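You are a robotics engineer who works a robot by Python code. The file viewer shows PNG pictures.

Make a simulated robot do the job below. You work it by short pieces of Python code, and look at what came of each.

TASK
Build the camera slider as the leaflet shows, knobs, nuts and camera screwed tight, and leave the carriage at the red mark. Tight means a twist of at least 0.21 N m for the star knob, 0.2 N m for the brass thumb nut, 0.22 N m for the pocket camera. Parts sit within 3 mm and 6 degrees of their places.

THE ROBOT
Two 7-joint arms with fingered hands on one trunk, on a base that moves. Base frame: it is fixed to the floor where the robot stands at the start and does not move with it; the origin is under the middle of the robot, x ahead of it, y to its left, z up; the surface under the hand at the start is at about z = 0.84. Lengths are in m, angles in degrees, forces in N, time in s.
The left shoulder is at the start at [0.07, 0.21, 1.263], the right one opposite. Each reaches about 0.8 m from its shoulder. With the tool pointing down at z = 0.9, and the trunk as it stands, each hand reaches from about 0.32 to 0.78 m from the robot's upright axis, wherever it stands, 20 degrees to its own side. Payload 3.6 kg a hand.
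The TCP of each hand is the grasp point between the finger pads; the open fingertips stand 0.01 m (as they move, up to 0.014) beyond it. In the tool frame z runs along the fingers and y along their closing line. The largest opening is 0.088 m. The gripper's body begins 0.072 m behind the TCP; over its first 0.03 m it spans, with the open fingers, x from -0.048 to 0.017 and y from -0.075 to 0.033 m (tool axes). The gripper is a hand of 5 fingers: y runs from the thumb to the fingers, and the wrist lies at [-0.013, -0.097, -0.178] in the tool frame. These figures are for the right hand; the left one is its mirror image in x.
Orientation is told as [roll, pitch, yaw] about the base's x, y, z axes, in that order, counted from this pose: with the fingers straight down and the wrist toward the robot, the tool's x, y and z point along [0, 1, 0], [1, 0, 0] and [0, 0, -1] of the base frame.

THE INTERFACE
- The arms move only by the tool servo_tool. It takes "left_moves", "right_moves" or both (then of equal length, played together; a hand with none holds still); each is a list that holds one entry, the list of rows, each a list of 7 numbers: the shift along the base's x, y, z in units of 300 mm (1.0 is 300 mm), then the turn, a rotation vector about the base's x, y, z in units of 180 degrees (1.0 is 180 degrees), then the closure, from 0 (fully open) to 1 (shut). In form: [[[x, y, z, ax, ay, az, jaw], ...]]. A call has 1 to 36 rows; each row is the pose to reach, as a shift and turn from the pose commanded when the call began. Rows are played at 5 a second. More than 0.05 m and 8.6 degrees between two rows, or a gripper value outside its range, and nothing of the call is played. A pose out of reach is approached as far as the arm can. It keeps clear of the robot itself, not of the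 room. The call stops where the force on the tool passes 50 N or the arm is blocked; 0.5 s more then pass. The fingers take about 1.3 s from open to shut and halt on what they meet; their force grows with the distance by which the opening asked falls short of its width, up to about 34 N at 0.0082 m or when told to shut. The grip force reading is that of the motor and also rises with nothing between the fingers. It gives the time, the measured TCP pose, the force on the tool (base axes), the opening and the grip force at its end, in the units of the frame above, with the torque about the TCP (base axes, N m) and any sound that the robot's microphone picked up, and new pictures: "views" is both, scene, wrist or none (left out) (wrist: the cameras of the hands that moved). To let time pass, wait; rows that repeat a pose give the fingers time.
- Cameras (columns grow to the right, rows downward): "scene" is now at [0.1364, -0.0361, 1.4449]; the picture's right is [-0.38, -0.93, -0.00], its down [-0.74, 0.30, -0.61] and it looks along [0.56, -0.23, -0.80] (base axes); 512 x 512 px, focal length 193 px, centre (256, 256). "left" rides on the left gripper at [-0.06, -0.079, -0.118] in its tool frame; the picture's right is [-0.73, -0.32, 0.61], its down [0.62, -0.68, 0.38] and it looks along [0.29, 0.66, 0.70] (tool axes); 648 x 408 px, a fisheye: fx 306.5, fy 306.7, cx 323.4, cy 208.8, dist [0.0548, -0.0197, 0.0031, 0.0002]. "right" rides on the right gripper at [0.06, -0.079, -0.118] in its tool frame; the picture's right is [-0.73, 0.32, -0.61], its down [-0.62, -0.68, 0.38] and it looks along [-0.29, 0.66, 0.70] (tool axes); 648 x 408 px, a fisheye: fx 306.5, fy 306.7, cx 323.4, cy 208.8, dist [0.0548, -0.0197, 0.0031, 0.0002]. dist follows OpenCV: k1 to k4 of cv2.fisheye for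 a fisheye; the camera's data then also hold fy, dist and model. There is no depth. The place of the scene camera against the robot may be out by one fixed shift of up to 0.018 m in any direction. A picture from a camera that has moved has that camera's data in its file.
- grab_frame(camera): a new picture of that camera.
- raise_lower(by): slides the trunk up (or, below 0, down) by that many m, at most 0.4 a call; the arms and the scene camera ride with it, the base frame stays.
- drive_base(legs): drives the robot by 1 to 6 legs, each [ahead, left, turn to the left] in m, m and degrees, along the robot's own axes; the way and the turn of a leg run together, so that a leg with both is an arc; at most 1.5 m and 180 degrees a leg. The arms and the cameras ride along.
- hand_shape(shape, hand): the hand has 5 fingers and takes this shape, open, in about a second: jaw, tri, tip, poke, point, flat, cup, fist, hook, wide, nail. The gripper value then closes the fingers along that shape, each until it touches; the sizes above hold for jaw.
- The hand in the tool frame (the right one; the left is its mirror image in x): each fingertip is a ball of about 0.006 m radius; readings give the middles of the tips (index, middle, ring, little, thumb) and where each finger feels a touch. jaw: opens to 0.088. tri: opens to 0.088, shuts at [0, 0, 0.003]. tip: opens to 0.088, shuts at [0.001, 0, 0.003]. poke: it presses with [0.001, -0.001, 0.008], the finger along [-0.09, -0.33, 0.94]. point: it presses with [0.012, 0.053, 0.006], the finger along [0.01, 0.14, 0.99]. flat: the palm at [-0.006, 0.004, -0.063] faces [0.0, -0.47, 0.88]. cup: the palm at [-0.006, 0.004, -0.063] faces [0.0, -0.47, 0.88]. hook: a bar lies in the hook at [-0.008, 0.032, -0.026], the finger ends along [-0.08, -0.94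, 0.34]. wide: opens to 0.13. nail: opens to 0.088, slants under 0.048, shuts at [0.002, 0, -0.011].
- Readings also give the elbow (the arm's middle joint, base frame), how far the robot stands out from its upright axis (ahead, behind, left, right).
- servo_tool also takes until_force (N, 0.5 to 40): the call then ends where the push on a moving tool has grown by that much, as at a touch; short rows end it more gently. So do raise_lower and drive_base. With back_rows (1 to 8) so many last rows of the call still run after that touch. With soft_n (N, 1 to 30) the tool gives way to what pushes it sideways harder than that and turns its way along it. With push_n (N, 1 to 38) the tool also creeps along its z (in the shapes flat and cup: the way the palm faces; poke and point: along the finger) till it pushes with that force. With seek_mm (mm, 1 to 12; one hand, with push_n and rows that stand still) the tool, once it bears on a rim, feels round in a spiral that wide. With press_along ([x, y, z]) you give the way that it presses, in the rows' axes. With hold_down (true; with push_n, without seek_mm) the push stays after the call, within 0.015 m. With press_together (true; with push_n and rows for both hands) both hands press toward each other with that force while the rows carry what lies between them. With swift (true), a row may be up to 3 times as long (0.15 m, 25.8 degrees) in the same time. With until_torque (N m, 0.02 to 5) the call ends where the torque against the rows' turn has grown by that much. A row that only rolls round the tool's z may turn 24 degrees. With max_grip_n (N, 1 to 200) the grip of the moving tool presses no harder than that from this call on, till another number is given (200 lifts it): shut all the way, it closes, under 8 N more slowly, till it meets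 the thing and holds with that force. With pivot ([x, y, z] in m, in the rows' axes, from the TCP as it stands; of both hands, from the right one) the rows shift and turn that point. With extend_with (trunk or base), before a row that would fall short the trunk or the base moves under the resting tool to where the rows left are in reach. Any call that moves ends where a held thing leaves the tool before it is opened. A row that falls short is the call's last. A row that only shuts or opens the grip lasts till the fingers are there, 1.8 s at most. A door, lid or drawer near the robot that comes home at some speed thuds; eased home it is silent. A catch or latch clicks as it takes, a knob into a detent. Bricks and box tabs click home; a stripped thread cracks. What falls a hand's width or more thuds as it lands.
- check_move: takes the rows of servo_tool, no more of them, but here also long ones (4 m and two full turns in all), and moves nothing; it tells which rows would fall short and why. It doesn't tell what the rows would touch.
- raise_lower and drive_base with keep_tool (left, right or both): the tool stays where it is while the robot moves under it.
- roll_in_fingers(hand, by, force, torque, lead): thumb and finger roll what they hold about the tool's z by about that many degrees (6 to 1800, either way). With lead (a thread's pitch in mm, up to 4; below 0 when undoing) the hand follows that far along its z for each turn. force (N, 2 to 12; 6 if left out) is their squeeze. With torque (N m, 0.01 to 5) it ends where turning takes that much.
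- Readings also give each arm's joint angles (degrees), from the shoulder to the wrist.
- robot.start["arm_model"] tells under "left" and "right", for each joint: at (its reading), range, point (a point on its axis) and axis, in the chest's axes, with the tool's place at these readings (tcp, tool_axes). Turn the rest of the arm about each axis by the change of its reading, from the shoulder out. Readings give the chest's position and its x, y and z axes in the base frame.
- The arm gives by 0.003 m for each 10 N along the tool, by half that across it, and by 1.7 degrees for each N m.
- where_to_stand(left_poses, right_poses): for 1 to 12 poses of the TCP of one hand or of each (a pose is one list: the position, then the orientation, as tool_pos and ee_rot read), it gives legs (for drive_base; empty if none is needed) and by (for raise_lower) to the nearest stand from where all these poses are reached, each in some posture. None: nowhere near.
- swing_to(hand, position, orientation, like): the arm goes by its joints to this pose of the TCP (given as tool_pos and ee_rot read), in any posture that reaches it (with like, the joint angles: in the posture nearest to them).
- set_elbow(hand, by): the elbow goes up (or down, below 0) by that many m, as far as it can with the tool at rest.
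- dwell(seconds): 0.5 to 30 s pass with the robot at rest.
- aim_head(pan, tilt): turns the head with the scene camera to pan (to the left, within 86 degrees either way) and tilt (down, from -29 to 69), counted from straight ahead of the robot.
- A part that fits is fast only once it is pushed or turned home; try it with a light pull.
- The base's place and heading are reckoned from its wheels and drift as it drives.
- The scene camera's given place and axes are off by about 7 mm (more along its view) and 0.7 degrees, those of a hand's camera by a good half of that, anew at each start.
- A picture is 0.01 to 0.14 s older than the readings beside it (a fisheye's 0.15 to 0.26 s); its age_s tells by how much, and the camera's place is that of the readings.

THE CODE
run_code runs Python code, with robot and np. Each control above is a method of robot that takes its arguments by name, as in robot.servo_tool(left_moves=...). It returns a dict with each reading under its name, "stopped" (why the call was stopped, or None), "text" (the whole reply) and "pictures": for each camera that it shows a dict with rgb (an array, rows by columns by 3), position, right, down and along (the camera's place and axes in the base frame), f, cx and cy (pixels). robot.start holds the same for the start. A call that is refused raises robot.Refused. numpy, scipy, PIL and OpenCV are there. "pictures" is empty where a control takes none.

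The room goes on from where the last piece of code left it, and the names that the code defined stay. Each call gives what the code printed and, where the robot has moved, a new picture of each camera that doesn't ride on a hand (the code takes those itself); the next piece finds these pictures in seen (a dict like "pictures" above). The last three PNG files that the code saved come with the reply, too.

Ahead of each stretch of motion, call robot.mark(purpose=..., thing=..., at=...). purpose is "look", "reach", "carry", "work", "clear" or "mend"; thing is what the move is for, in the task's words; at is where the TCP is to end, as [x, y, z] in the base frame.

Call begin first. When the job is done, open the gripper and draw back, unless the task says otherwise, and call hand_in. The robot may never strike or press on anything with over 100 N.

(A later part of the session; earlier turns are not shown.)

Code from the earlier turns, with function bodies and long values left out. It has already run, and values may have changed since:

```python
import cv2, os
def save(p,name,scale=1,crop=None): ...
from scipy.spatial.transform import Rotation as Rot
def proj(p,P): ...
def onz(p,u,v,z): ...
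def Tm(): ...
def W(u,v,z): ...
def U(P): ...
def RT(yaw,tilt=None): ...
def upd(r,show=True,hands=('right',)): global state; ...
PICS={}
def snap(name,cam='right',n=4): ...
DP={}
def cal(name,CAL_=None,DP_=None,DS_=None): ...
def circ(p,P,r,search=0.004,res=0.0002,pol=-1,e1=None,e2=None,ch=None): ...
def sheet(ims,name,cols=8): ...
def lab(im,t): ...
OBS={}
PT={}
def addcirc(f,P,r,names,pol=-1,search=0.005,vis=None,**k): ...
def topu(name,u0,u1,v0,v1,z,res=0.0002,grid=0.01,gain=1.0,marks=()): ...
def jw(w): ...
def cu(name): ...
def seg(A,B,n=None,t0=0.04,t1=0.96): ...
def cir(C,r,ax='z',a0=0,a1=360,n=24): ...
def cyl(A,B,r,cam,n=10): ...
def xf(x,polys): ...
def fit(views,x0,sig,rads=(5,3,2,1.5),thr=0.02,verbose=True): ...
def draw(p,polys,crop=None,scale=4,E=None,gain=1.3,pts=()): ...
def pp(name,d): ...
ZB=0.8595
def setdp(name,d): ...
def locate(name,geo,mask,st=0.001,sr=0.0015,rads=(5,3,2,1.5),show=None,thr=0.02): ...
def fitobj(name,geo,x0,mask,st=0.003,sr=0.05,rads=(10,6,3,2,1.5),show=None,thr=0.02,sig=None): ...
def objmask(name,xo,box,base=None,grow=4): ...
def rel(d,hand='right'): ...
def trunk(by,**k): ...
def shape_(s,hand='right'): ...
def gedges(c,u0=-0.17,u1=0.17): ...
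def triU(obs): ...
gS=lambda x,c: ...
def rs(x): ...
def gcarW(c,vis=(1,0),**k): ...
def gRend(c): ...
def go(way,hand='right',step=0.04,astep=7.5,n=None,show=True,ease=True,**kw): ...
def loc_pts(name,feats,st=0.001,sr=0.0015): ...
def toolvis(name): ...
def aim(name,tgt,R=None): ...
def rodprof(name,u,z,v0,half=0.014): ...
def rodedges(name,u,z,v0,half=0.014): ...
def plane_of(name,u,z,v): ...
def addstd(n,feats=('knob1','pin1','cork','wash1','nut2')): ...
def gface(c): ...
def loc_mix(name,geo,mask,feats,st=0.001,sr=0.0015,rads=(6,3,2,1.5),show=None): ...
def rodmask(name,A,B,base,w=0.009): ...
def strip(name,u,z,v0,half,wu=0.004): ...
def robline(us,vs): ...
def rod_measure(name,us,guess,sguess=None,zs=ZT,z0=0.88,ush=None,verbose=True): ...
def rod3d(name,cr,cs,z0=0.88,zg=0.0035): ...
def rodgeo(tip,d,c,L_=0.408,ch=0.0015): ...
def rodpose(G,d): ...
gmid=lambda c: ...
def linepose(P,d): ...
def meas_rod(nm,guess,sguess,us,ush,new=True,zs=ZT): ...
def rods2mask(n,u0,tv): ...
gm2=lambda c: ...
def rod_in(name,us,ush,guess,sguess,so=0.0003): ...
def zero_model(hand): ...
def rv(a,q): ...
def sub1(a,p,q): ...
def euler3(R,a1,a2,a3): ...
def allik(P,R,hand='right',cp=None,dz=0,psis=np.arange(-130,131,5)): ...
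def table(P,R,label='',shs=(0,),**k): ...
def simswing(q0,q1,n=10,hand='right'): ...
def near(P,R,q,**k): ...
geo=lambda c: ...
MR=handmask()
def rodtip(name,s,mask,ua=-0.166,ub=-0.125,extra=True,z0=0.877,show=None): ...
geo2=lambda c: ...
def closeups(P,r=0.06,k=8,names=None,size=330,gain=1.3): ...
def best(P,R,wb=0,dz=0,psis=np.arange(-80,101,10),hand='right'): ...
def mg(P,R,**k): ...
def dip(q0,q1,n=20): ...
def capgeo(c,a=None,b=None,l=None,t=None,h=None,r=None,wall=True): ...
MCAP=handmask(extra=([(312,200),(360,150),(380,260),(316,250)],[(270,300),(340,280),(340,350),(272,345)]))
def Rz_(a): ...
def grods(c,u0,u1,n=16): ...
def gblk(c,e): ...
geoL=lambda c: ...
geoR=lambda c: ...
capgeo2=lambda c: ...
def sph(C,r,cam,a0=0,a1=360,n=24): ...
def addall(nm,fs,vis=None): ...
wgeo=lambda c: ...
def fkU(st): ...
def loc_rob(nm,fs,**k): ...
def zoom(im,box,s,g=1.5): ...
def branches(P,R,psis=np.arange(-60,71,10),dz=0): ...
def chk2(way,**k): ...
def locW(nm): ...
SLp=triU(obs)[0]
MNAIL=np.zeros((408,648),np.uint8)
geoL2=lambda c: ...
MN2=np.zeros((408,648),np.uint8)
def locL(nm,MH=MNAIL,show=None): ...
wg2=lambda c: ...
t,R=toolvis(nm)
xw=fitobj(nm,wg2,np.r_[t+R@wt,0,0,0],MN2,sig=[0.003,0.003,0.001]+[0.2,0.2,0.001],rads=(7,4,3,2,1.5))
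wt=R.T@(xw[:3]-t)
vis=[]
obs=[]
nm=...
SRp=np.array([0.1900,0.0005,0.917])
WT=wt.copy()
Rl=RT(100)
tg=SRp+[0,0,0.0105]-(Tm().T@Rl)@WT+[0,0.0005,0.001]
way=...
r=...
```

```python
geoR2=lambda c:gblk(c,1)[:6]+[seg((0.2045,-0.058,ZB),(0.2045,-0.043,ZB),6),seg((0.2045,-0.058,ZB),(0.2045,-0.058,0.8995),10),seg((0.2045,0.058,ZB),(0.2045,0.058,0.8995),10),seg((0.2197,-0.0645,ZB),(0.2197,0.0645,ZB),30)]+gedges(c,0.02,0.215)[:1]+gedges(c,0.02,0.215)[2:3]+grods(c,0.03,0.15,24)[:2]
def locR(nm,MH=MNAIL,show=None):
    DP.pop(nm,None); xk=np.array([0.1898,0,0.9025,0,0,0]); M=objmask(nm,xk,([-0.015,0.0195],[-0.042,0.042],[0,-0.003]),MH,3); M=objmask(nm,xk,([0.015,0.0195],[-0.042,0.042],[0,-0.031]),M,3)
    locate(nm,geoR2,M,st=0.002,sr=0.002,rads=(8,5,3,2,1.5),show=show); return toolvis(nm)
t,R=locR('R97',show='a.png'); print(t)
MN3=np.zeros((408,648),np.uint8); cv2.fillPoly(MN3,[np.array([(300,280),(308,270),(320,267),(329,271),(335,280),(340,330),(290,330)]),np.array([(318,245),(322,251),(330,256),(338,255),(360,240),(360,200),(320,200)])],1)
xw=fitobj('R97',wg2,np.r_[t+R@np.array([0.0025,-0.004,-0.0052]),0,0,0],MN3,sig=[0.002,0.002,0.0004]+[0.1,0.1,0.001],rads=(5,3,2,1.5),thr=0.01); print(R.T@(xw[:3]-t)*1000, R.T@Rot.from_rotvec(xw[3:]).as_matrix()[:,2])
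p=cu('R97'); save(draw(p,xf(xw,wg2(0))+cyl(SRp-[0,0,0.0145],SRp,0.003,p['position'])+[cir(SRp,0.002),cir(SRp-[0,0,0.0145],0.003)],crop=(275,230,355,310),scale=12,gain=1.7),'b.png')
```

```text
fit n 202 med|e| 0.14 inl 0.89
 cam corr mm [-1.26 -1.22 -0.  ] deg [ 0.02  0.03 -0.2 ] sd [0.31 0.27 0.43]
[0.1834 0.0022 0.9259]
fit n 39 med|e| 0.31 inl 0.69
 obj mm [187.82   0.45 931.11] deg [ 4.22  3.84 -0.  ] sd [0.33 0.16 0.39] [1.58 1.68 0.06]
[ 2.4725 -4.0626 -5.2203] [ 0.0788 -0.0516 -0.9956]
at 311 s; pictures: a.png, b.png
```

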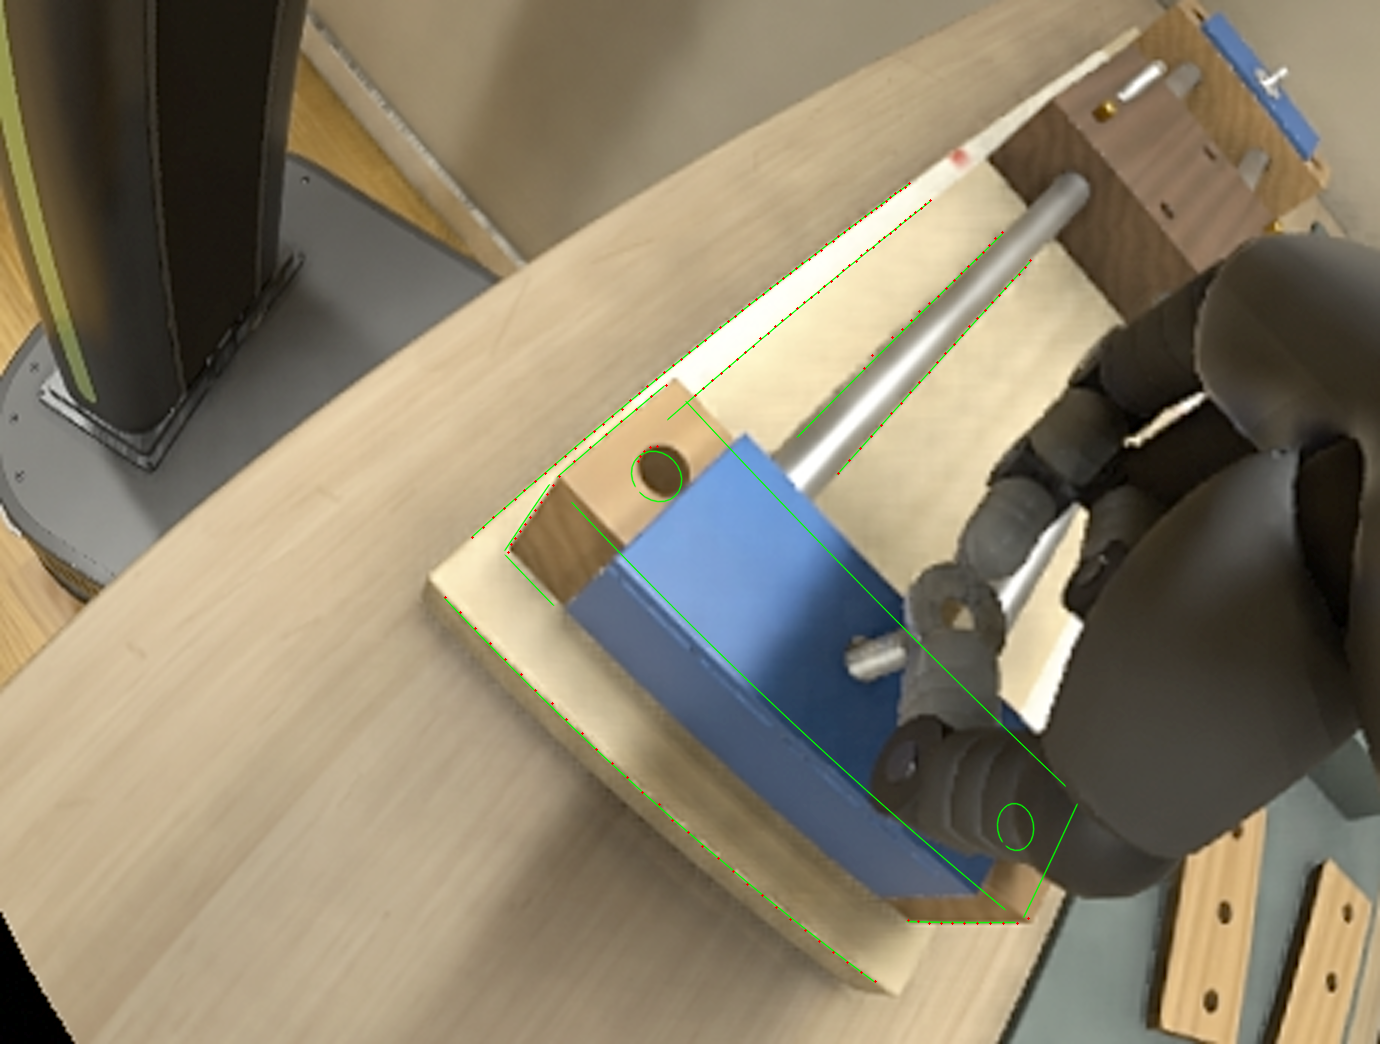

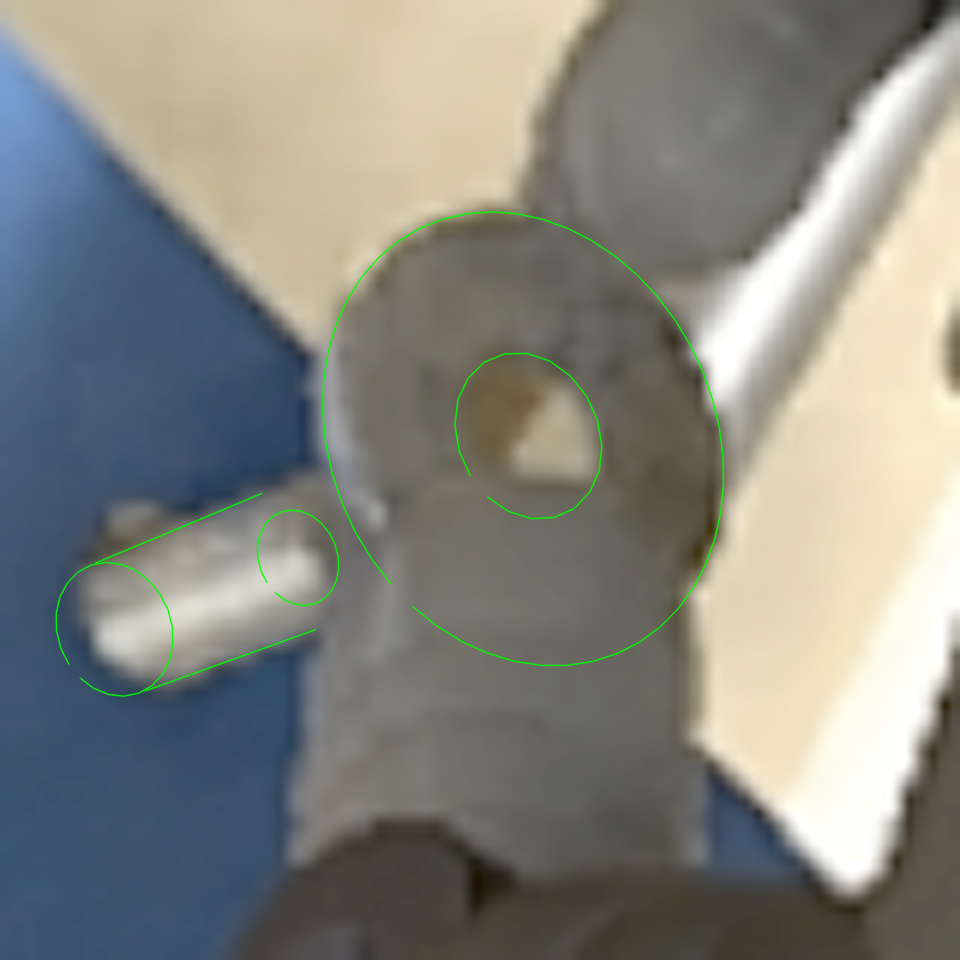

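```python
def locEnd(nm,e,MH,xcap0,show=None,stud=True,zlo=0.905,zhi=0.914,st=0.003):
    DP.pop(nm,None); S_=SRp if e==1 else SLp
    M=objmask(nm,xcap0,([-0.015,0.0195],[-0.042,0.042],[0,-0.004]),MH,1); M=objmask(nm,xcap0,([0.015,0.0195],[-0.042,0.042],[0,-0.031]),M,1)
    gb=geoR2 if e==1 else geoL2
    def gc(x,c):
        xc_=xcap0+np.r_[x[6:9],0,0,x[9]]; cl=Rot.from_rotvec(xc_[3:]).as_matrix().T@(c-xc_[:3])
        G=capgeo(c)[:4]
        if cl[0]>0.03: G=G+[seg((0.0195,-0.042,-0.031),(0.0195,0.042,-0.031),24)]
        G=xf(xc_,G)
        if stud: G=G+cyl((S_[0],S_[1],zlo),(S_[0],S_[1],zhi),0.003,c,6)
        return G
    cf=lambda x:pp(nm,x[:6])
    x,sd,E=fit([(cf,lambda x,c:gb(c),M),(cf,gc,MH)],np.zeros(10),[st]*3+[0.002]*3+[0.0004,0.0004,0.0002,0.01],rads=(8,5,3,2,1.5)); setdp(nm,x[:6])
    print(' cam',(x[:3]*1000).round(2),np.degrees(x[3:6]).round(2),'cap',((xcap0[:3]+x[6:9])*1000).round(2),np.degrees(x[9]).round(2),'sd',(sd[:3]*1000).round(2))
    if show:
        p=cu(nm); save(draw(p,gb(p['position'])+gc(x,p['position']),E=[np.concatenate([a,b]) for a,b in zip(*E)],crop=(120,120,400,400),scale=4),show)
    return toolvis(nm)
for nm in('R68','R62'):
    DP.pop(nm,None); xk=np.array([0.1898,0,0.9035,0,0,0]) if nm=='R68' else np.array([-0.19,0,0.9035,0,0,np.pi])
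    M=objmask(nm,xk,([-0.015,0.0195],[-0.042,0.042],[0,-0.004]),MCAP,2); M=objmask(nm,xk,([0.015,0.0195],[-0.042,0.042],[0,-0.031]),M,2)
    locate(nm,geoR2 if nm=='R68' else geoL2,M,st=0.002,sr=0.002,rads=(5,3,2,1.5),show='c.png' if nm=='R68' else None)
    fitobj(nm,capgeo2 if nm=='R68' else capgeo,xk,MCAP,sig=[0.001]*3+[0.01]*3,rads=(4,3,2,1.5))
XCR=np.array([0.1900,0.0003,0.9035,0,0,0]); XCL=np.array([-0.1898,0.0002,0.9035,0,0,np.pi])
t,R=locEnd('R97',1,MNAIL,XCR,show='a.png',zlo=0.905,zhi=0.911); print(t)
xw=fitobj('R97',wg2,np.r_[t+R@np.array([0.0025,-0.004,-0.0052]),0,0,0],MN3,sig=[0.002,0.002,0.0004]+[0.1,0.1,0.001],rads=(5,3,2,1.5),thr=0.01); print(R.T@(xw[:3]-t)*1000, R.T@Rot.from_rotvec(xw[3:]).as_matrix()[:,2])
p=cu('R97'); save(draw(p,xf(xw,wg2(0))+cyl(SRp-[0,0,0.0135],SRp,0.003,p['position'])+[cir(SRp,0.002),cir(SRp-[0,0,0.0135],0.003)],crop=(275,230,355,310),scale=12,gain=1.7),'b.png')
```

```text
fit n 185 med|e| 0.14 inl 0.95
 cam corr mm [-0.87 -1.14  0.15] deg [ 0.08  0.   -0.18] sd [0.26 0.24 0.39]
fit n 65 med|e| 0.15 inl 0.83
 obj mm [190.54   0.2  906.4 ] deg [ 0.03 -1.8   0.22] sd [0.2  0.06 0.31] [0.31 0.22 0.24]
fit n 216 med|e| 0.29 inl 0.78
 cam corr mm [ 0.98  0.26 -0.14] deg [-0.05  0.03 -0.09] sd [0.28 0.23 0.16]
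fit n 50 med|e| 0.25 inl 0.84
 obj mm [-188.68   -1.02  906.87] deg [  0.29   0.01 179.68] sd [0.17 0.12 0.32] [0.49 0.52 0.24]
fit n 305 med|e| 0.23 inl 0.89
 cam [-0.34 -1.35 -3.2 ] [-0.06  0.41 -0.26] cap [189.77  -0.25 903.65] -0.22 sd [0.24 0.21 0.21]
[0.1836 0.0021 0.9232]
fit n 39 med|e| 0.33 inl 0.72
 obj mm [188.07   0.28 928.4 ] deg [4.31 4.14 0.  ] sd [0.34 0.16 0.39] [1.61 1.67 0.06]
[ 2.4673 -4.0524 -5.2214] [ 0.0813 -0.0499 -0.9954]
at 311 s; pictures: c.png, a.png, b.png
```

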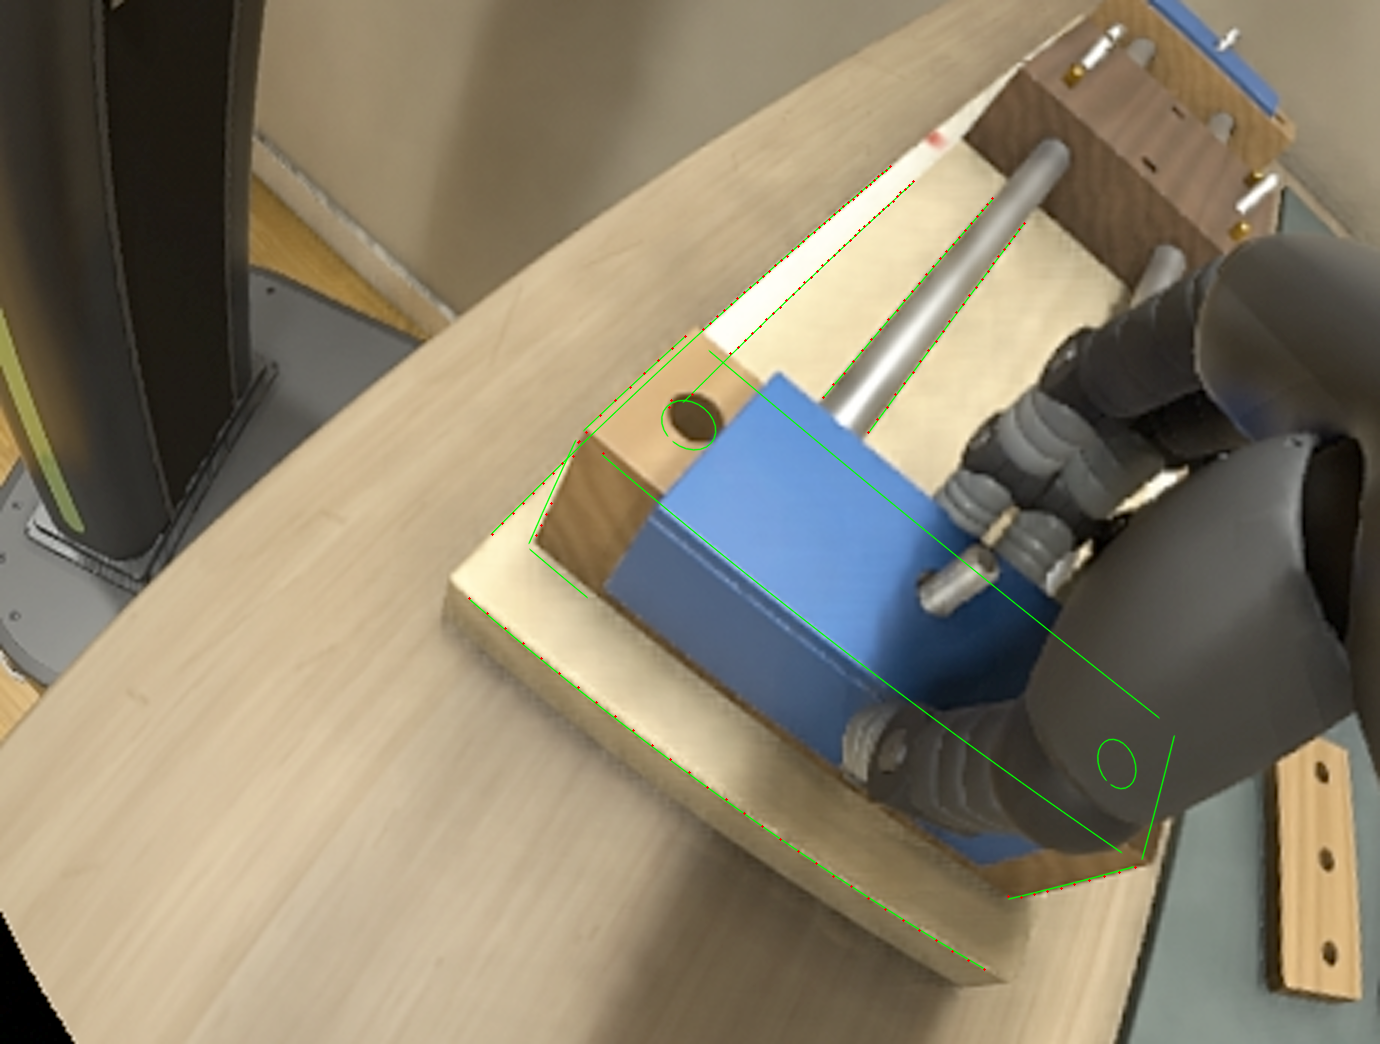

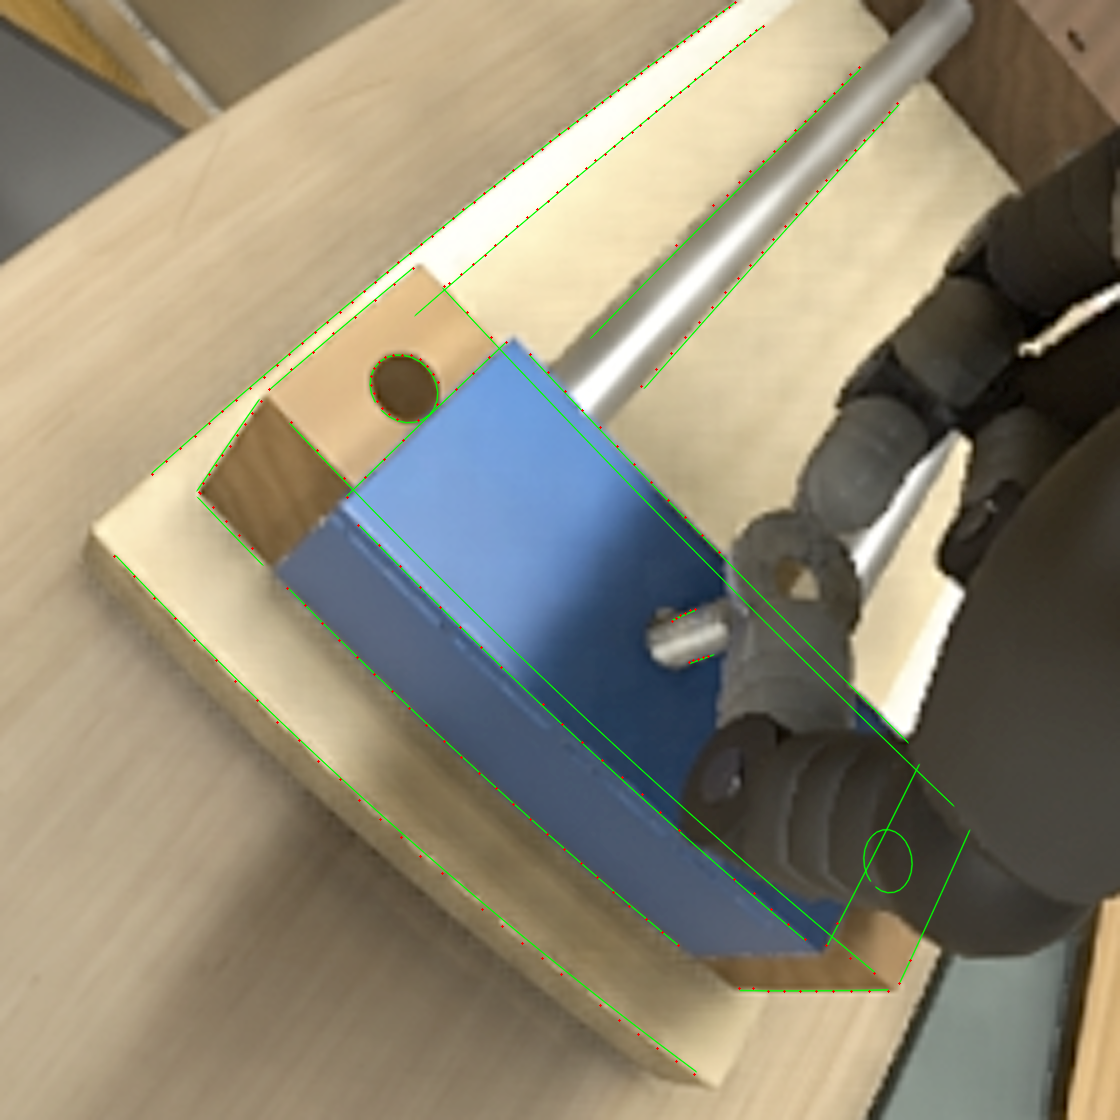

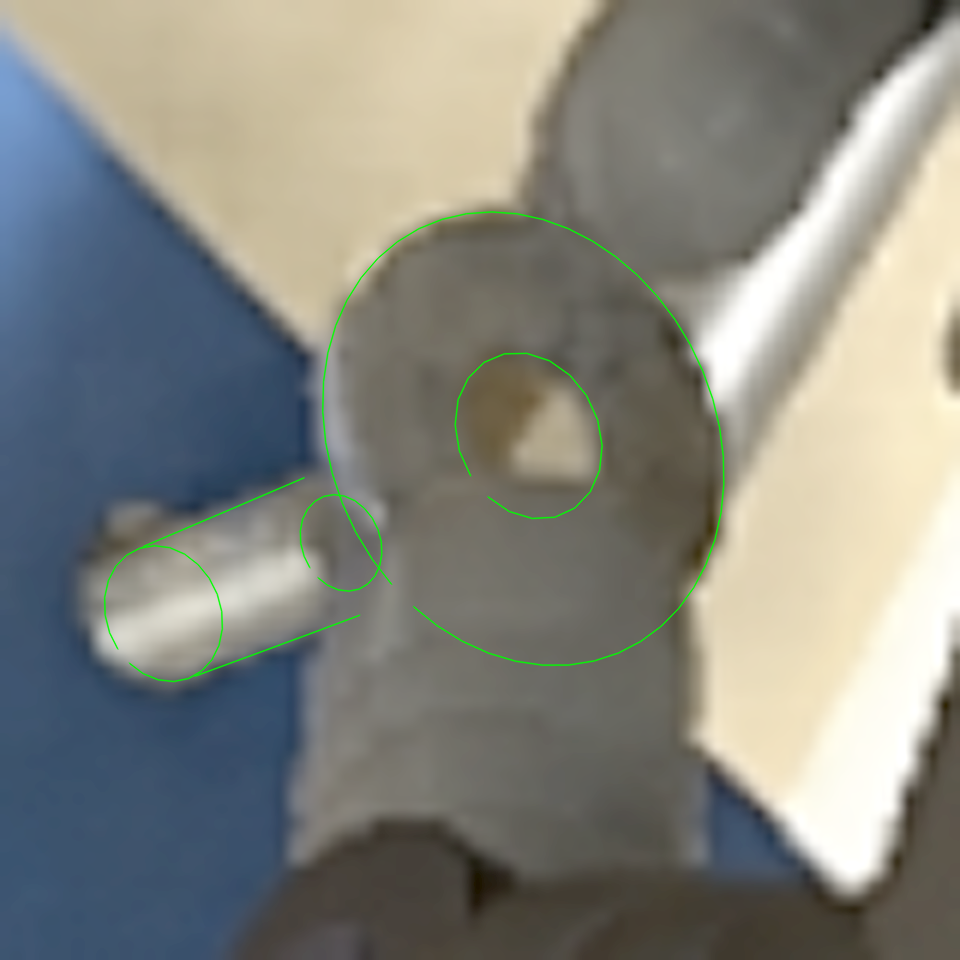

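```python
WT=R.T@(xw[:3]-t); d=SRp+[0,0,0.0042]-xw[:3]; print(d)
r=go([(rel(d),None,None,0.005)]); robot.dwell(seconds=0.5); snap('R98'); print(r['right_fingertips'])
t,R=locEnd('R98',1,MNAIL,XCR,zlo=0.904,zhi=0.907); print(t)
xw=fitobj('R98',wg2,np.r_[t+R@WT,0.05,0.05,0],MN3,sig=[0.002,0.002,0.0003]+[0.1,0.1,0.001],rads=(4,3,2,1.5),thr=0.01); print(R.T@(xw[:3]-t)*1000, R.T@Rot.from_rotvec(xw[3:]).as_matrix()[:,2])
p=cu('R98'); save(np.hstack([draw(p,xf(xw,wg2(0))+cyl(SRp-[0,0,0.0135],SRp,0.003,p['position'])+[cir(SRp,0.002),cir(SRp-[0,0,0.0135],0.003)],crop=(275,230,345,300),scale=11,gain=1.7),draw(p,[np.zeros((2,3))],crop=(275,230,345,300),scale=11,gain=1.7)]),'b.png')
```

```text
[ 0.0019  0.0002 -0.0072]
t 312.1 stopped: None
  right uvz [0.1856 0.0023 0.9166] rot [-0.4 -0.3 99.7] F(uvz) [-0.2 -0.6  0.5] T [-0.01  0.02  0.07] w 0.0104 gf 3.5 q [-28.3, 53.0, -3.8, 117.6, 78.2, -58.8, -68.2]
   right_touch : [[-0.001, 0.0061, -0.0049], None, None, None, [-0.001, -0.0101, -0.0052]]
   right joints allow a turn about the tool's z of : [90.0, -180.0]
  err mm [-1.4 -0.6  1.2] deg [ 0.34  0.36 -0.34] chest z 1.3558 elbow [ 0.4631 -0.1841  1.1776]
[[0.0033, 0.0108, -0.0099], [-0.0075, -0.0031, -0.0456], [-0.0208, -0.0041, -0.0514], [-0.0314, -0.0065, -0.056], [0.0016, -0.0149, -0.0101]]
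fit n 292 med|e| 0.23 inl 0.88
 cam [ 1.17 -1.52 -1.35] [-0.07  0.3  -0.29] cap [189.82  -0.31 903.62] -0.21 sd [0.24 0.21 0.21]
[0.1858 0.0014 0.9156]
fit n 32 med|e| 0.31 inl 0.75
 obj mm [190.35  -0.56 920.82] deg [ 6.85  4.69 -0.  ] sd [0.28 0.13 0.3 ] [1.82 2.01 0.06]
[ 2.6577 -4.0927 -5.2384] [ 0.1239 -0.0519 -0.9909]
at 313 s; pictures: scene, b.png
```

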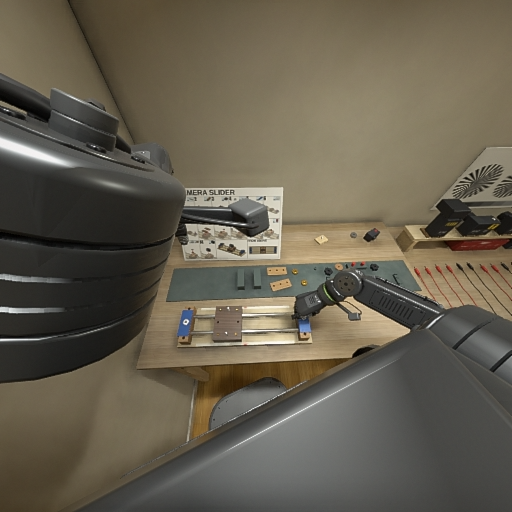

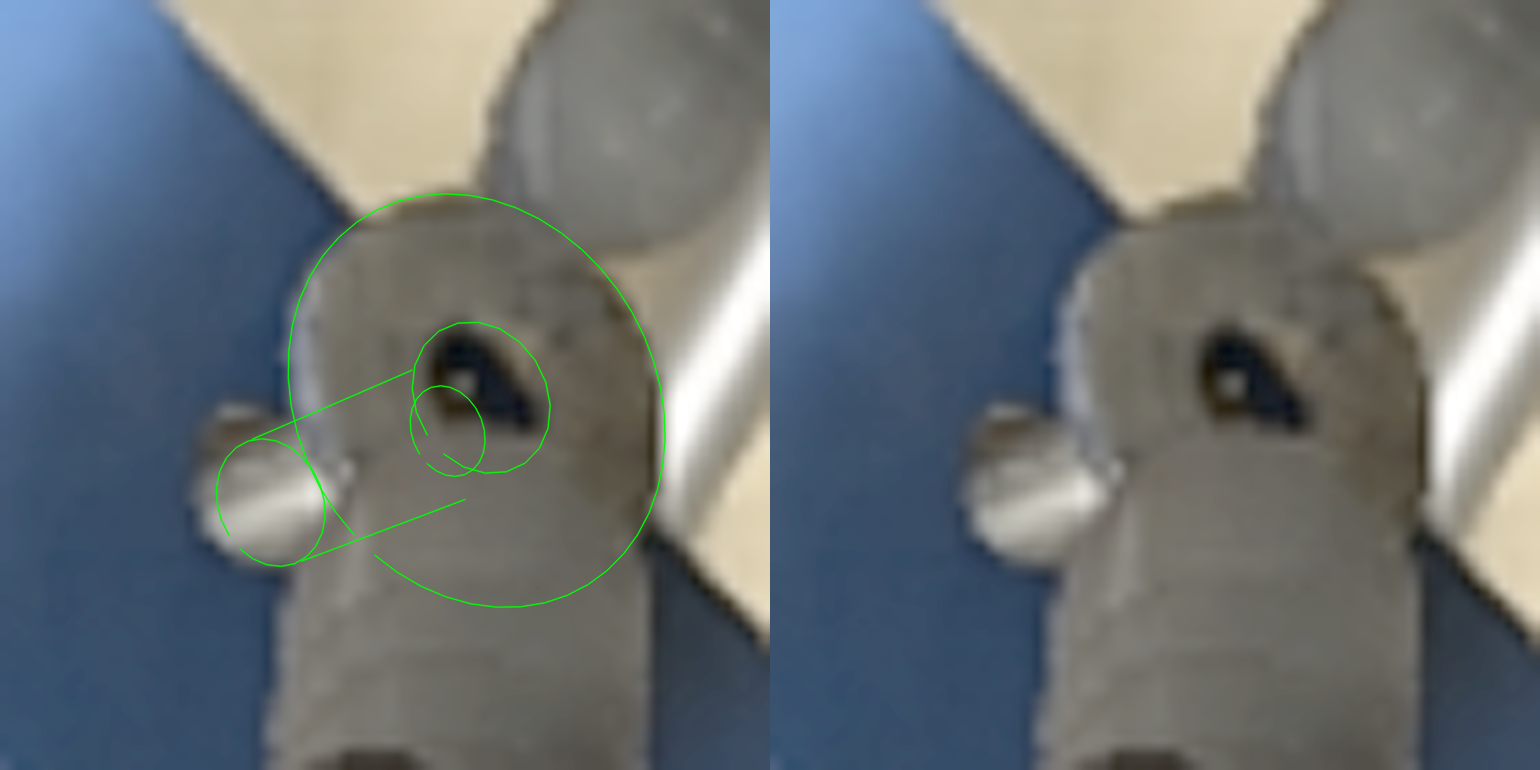

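```python
r=go([(rel((-0.0003,0.0009,-0.0005)),None,None,0.001),(rel((-0.0003,0.0009,-0.0125)),None,None,0.002)],until_force=1.5)
robot.dwell(seconds=0.5); snap('R99'); print(r['right_fingertips'])
t,R=locEnd('R99',1,MNAIL,XCR,stud=False); print(t)
p=cu('R99'); save(np.hstack([draw(p,[cir(SRp,0.002),cir(SRp-[0,0,0.0135],0.003)],crop=(285,225,355,295),scale=11,gain=1.7),draw(p,[np.zeros((2,3))],crop=(285,225,355,295),scale=11,gain=1.7)]),'b.png')
```

```text
t 315.1 stopped: stopped in row 8 (right hand): the force on the tool changed by as much as was asked; the commanded pose now lies on the row's line, as far along as the tool got
  right uvz [0.1871 0.0034 0.9042] rot [-0.4 -0.2 99.6] F(uvz) [ 2.2 -0.5  0.4] T [0.02 0.01 0.  ] w 0.0105 gf 3.4 q [-27.1, 51.9, -5.4, 115.4, 77.7, -58.4, -69.7]
   right_touch : [[-0.0007, 0.0055, -0.0046], None, None, None, [-0.0015, -0.0096, -0.0055]]
   right joints allow a turn about the tool's z of : [90.0, -180.0]
   stopped in row 8 (right hand) : the force on the tool changed by as much as was asked; the commanded pose now lies on the row's line, as far along as the tool got
  (CMD reset to measured)
  err mm [ 0.4 -0.4  1.3] deg [ 0.36  0.27 -0.44] chest z 1.3558 elbow [ 0.459  -0.1801  1.1702]
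[[0.0033, 0.0108, -0.0099], [-0.0075, -0.0031, -0.0456], [-0.0208, -0.0041, -0.0514], [-0.0314, -0.0065, -0.056], [0.0016, -0.0149, -0.0101]]
fit n 283 med|e| 0.21 inl 0.84
 cam [ 1.21  0.48 -1.46] [-0.09  0.33 -0.26] cap [190.23  -0.22 903.68] -0.38 sd [0.23 0.19 0.22]
[0.186  0.0022 0.904 ]
at 316 s; pictures: scene, b.png
```

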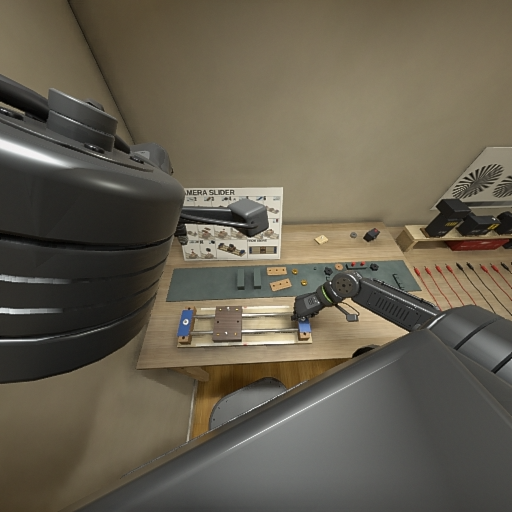

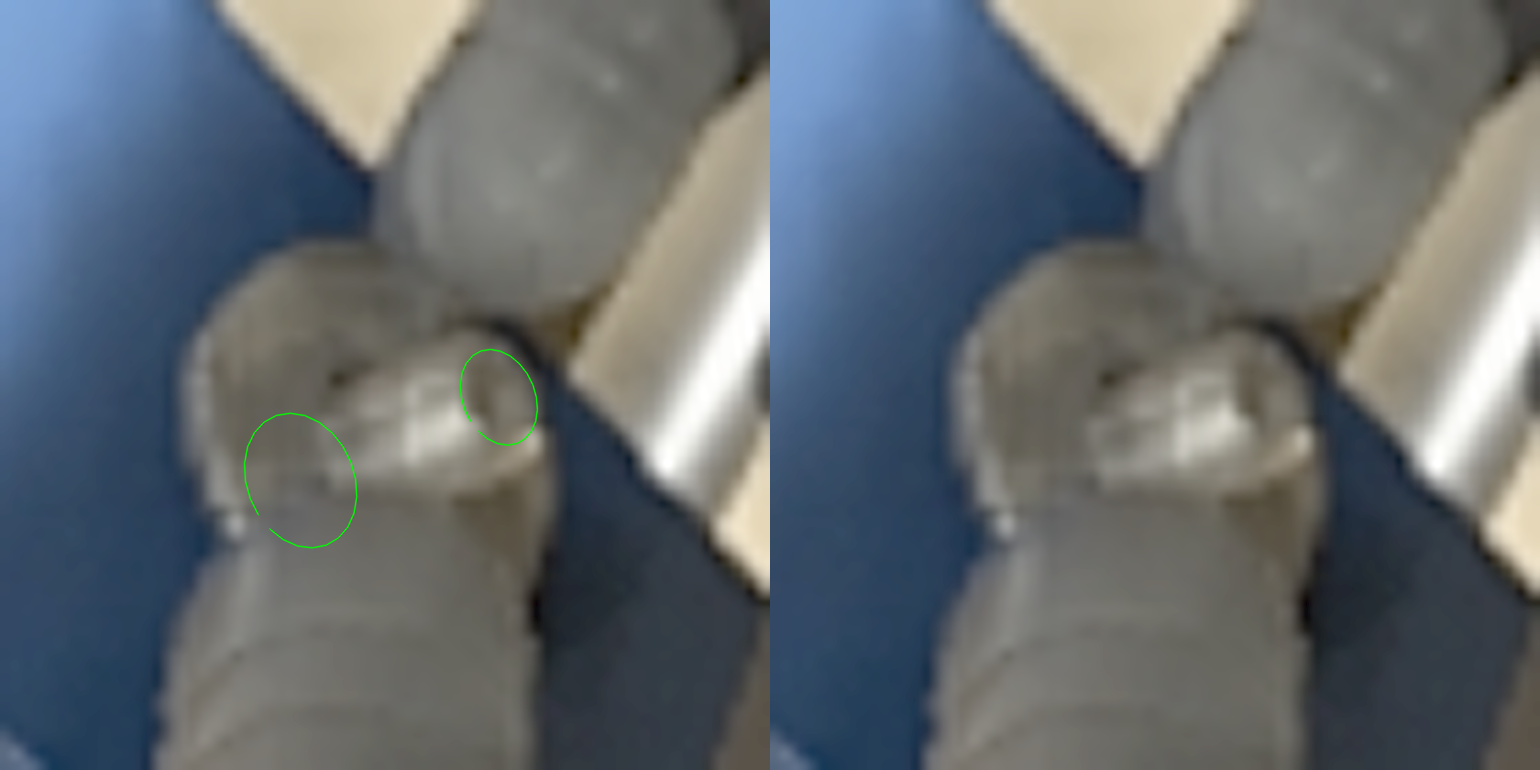

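```python
nm='R91'; vis=[]; addcirc('knob2',PT['knob2'],0.0032,[nm],vis=vis); addcirc('pin2',PT['pin2'],0.0056,[nm],pol=0,vis=vis); addcirc('wash2',PT['wash2'],0.009,[nm],pol=1,vis=vis)
for f in('knob2','pin2','wash2'): print(f,triU([(n,OBS[(f,n)]) for n in('R90','R91')]))
k2=U(onz(cal('R91'),*OBS[('knob2','R91')],0.8632)); k1=U(PT['knob1']); print(k2)
save(np.hstack([topu('R91',k2[0]-0.03,k2[0]+0.03,k2[1]-0.03,k2[1]+0.03,0.8632,res=0.0001,grid=0.01,gain=1.8),topu('R73',k1[0]-0.03,k1[0]+0.03,k1[1]-0.03,k1[1]+0.03,0.8632,res=0.0001,grid=0.01,gain=1.8)]),'a.png')
p=cu('R91'); c=proj(p,k2).round().astype(int)
save(np.hstack([draw(p,[cir(k2-[0,0,h],0.018,n=48) for h in(0,0.014,0.0187)],crop=(c[0]-50,c[1]-40,c[0]+50,c[1]+60),scale=8,gain=2.0),draw(p,[np.zeros((2,3))],crop=(c[0]-50,c[1]-40,c[0]+50,c[1]+60),scale=8,gain=2.0)]),'b.png')
```

```text
knob2 (array([0.5438, 0.2262, 0.8656]), array([0.65, 0.65]))
pin2 (array([0.4911, 0.2353, 0.8801]), array([0.5023, 0.5023]))
wash2 (array([0.6397, 0.222 , 0.852 ]), array([0.1331, 0.1331]))
[0.5434 0.2282 0.8632]
at 316 s; pictures: a.png, b.png
```

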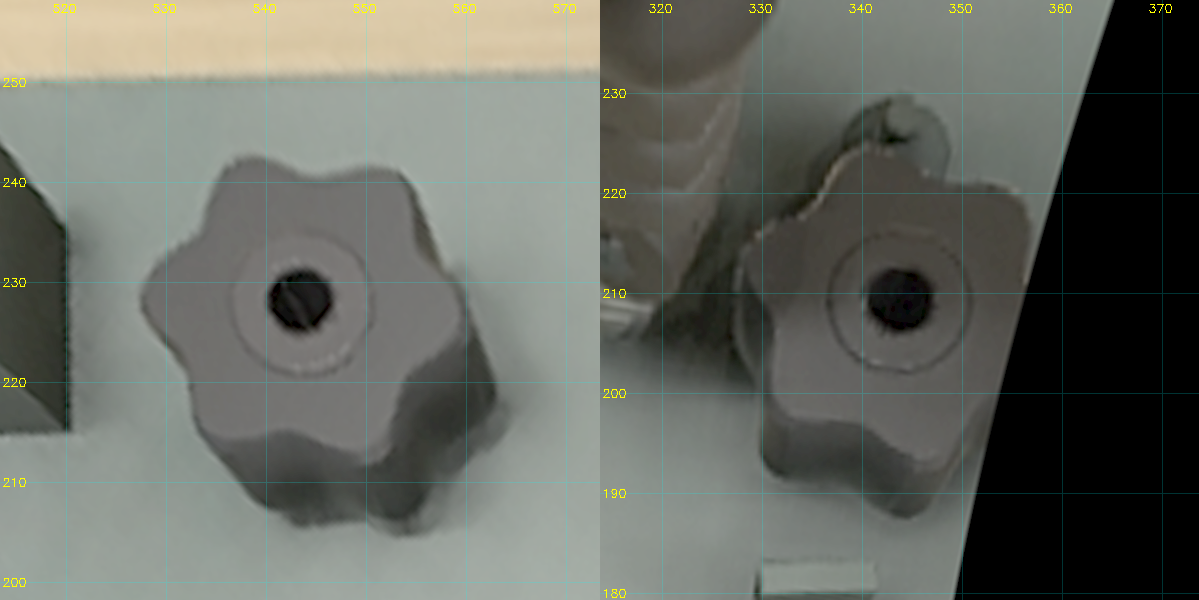

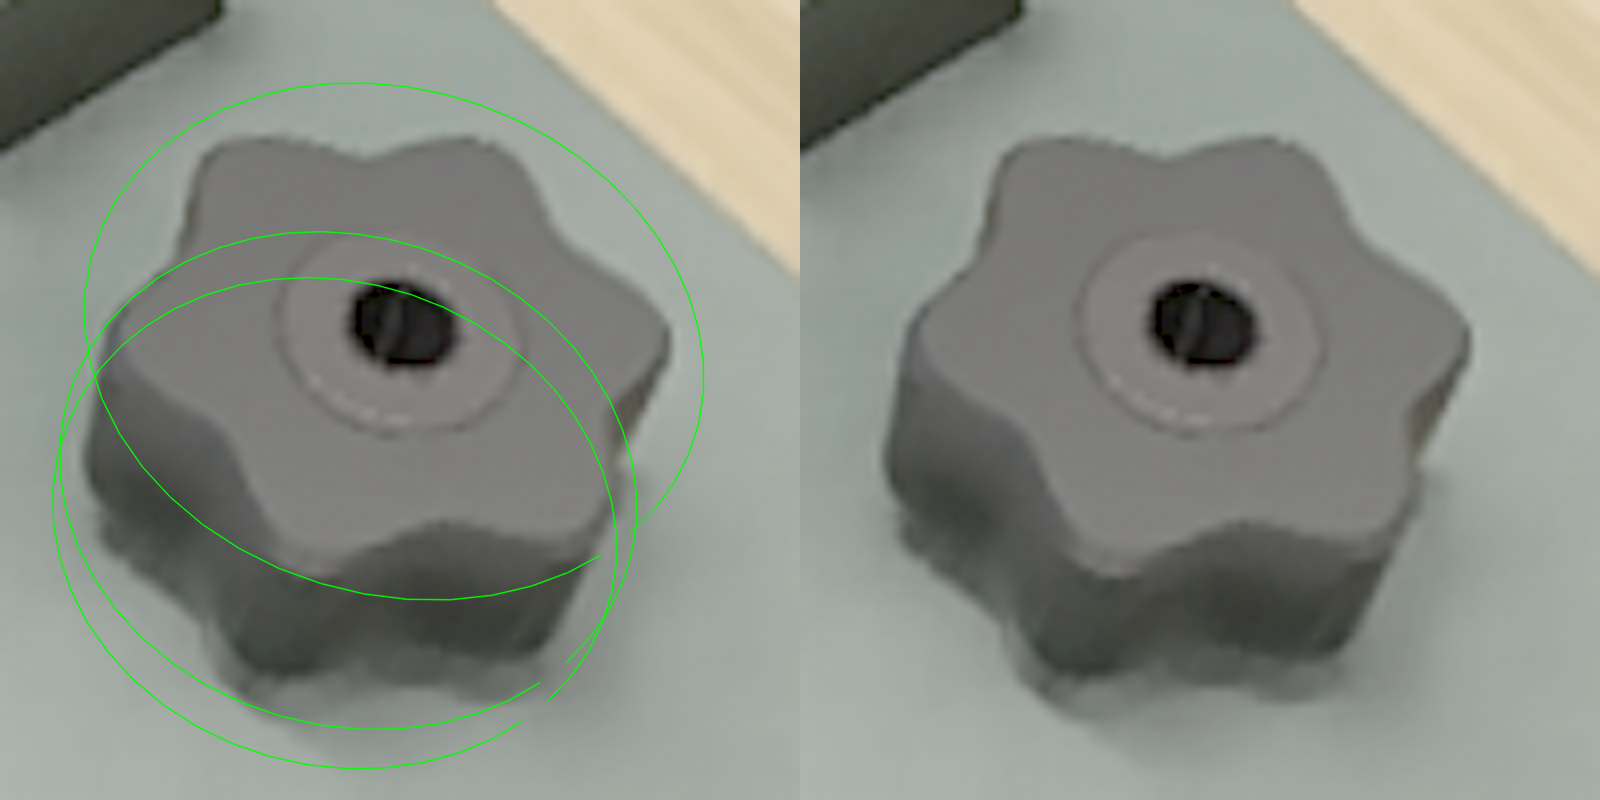

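```python
def kprof(n=96,ph=0):
    a=np.linspace(0,2*np.pi,n,endpoint=False); r_=0.0128+0.0032*np.abs(np.cos(3*a))**1.6
    return np.stack([r_*np.cos(a),r_*np.sin(a),0*a],1)
knobgeo=lambda c:[kprof(),cir((0,0,0.0003),0.0032,n=16),cir((0,0,0.0002),0.0071,n=24)]
xk2=fitobj('R91',knobgeo,np.r_[k2,0,0,np.radians(-7)],None,sig=[0.001]*3+[0.003,0.003,0.1],rads=(4,3,2,1.5),show='b.png')
Rk=RT(np.degrees(xk2[5])); hov=W(k2[0],k2[1]+0.0005,0.893)
way=[(rel((0,0,0.012)),None,None,0.012),(rel((0.005,0.003,0.033)),None,None,0.025),(W(0.36,0.11,0.945),RT(50),None),(W(0.52,0.21,0.925),RT(0),None),(hov,Rk,None,0.03)]
r=chk2(way)
if 'every row is in reach' in r['text']:
    robot.mark(purpose='clear',thing='washer on the right stud',at=[float(x) for x in rel((0,0,0.033))])
    r=go([(None,None,jw(0.028))],show=False); snap('R100')
    robot.mark(purpose='reach',thing='star knob for the right stud',at=[float(x) for x in W(k2[0],k2[1],0.861)])
    r=go(way); shape_('tip'); snap('R101'); save(PICS['R101'],'a.png',2)
    save(draw(cu('R100'),[np.zeros((2,3))],crop=(275,215,365,305),scale=9,gain=1.7),'c.png')
```

```text
fit n 126 med|e| 0.19 inl 0.85
 obj mm [543.04 228.73 862.04] deg [-0.1  -0.03 -5.27] sd [0.12 0.21 0.3 ] [0.16 0.16 0.34]
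18 every row is in reach
t 321.7 stopped: None
  right uvz [0.542  0.2284 0.8923] rot [ 0.2  0.1 -4.8] F(uvz) [ 0.1 -0.4  0.4] T [0.01 0.   0.03] w 0.0295 gf 0.0 q [-9.9, 51.8, 16.7, 56.9, 67.2, -37.6, -18.4]
   right joints allow a turn about the tool's z of : [110.0, -30.0]
  err mm [-1.4 -0.3 -0.7] deg [-0.08  0.21  0.43] chest z 1.3553 elbow [ 0.4434 -0.1282  1.1686]
t 322.6 stopped: None
  right uvz [0.542  0.2286 0.8922] rot [ 0.2  0.1 -4.8] F(uvz) [ 0.  -0.3  0.2] T [ 0.01 -0.02  0.  ] w 0.0776 gf 0.1 q [-9.9, 51.8, 16.7, 56.9, 67.1, -37.6, -18.4]
[[0.0001, 0.0491, 0.0019], [-0.0072, -0.0027, -0.0397], [-0.0207, -0.0058, -0.047], [-0.031, -0.0069, -0.0527], [0.0014, -0.0495, 0.0017]]
at 325 s; pictures: scene, b.png, a.png, c.png
```

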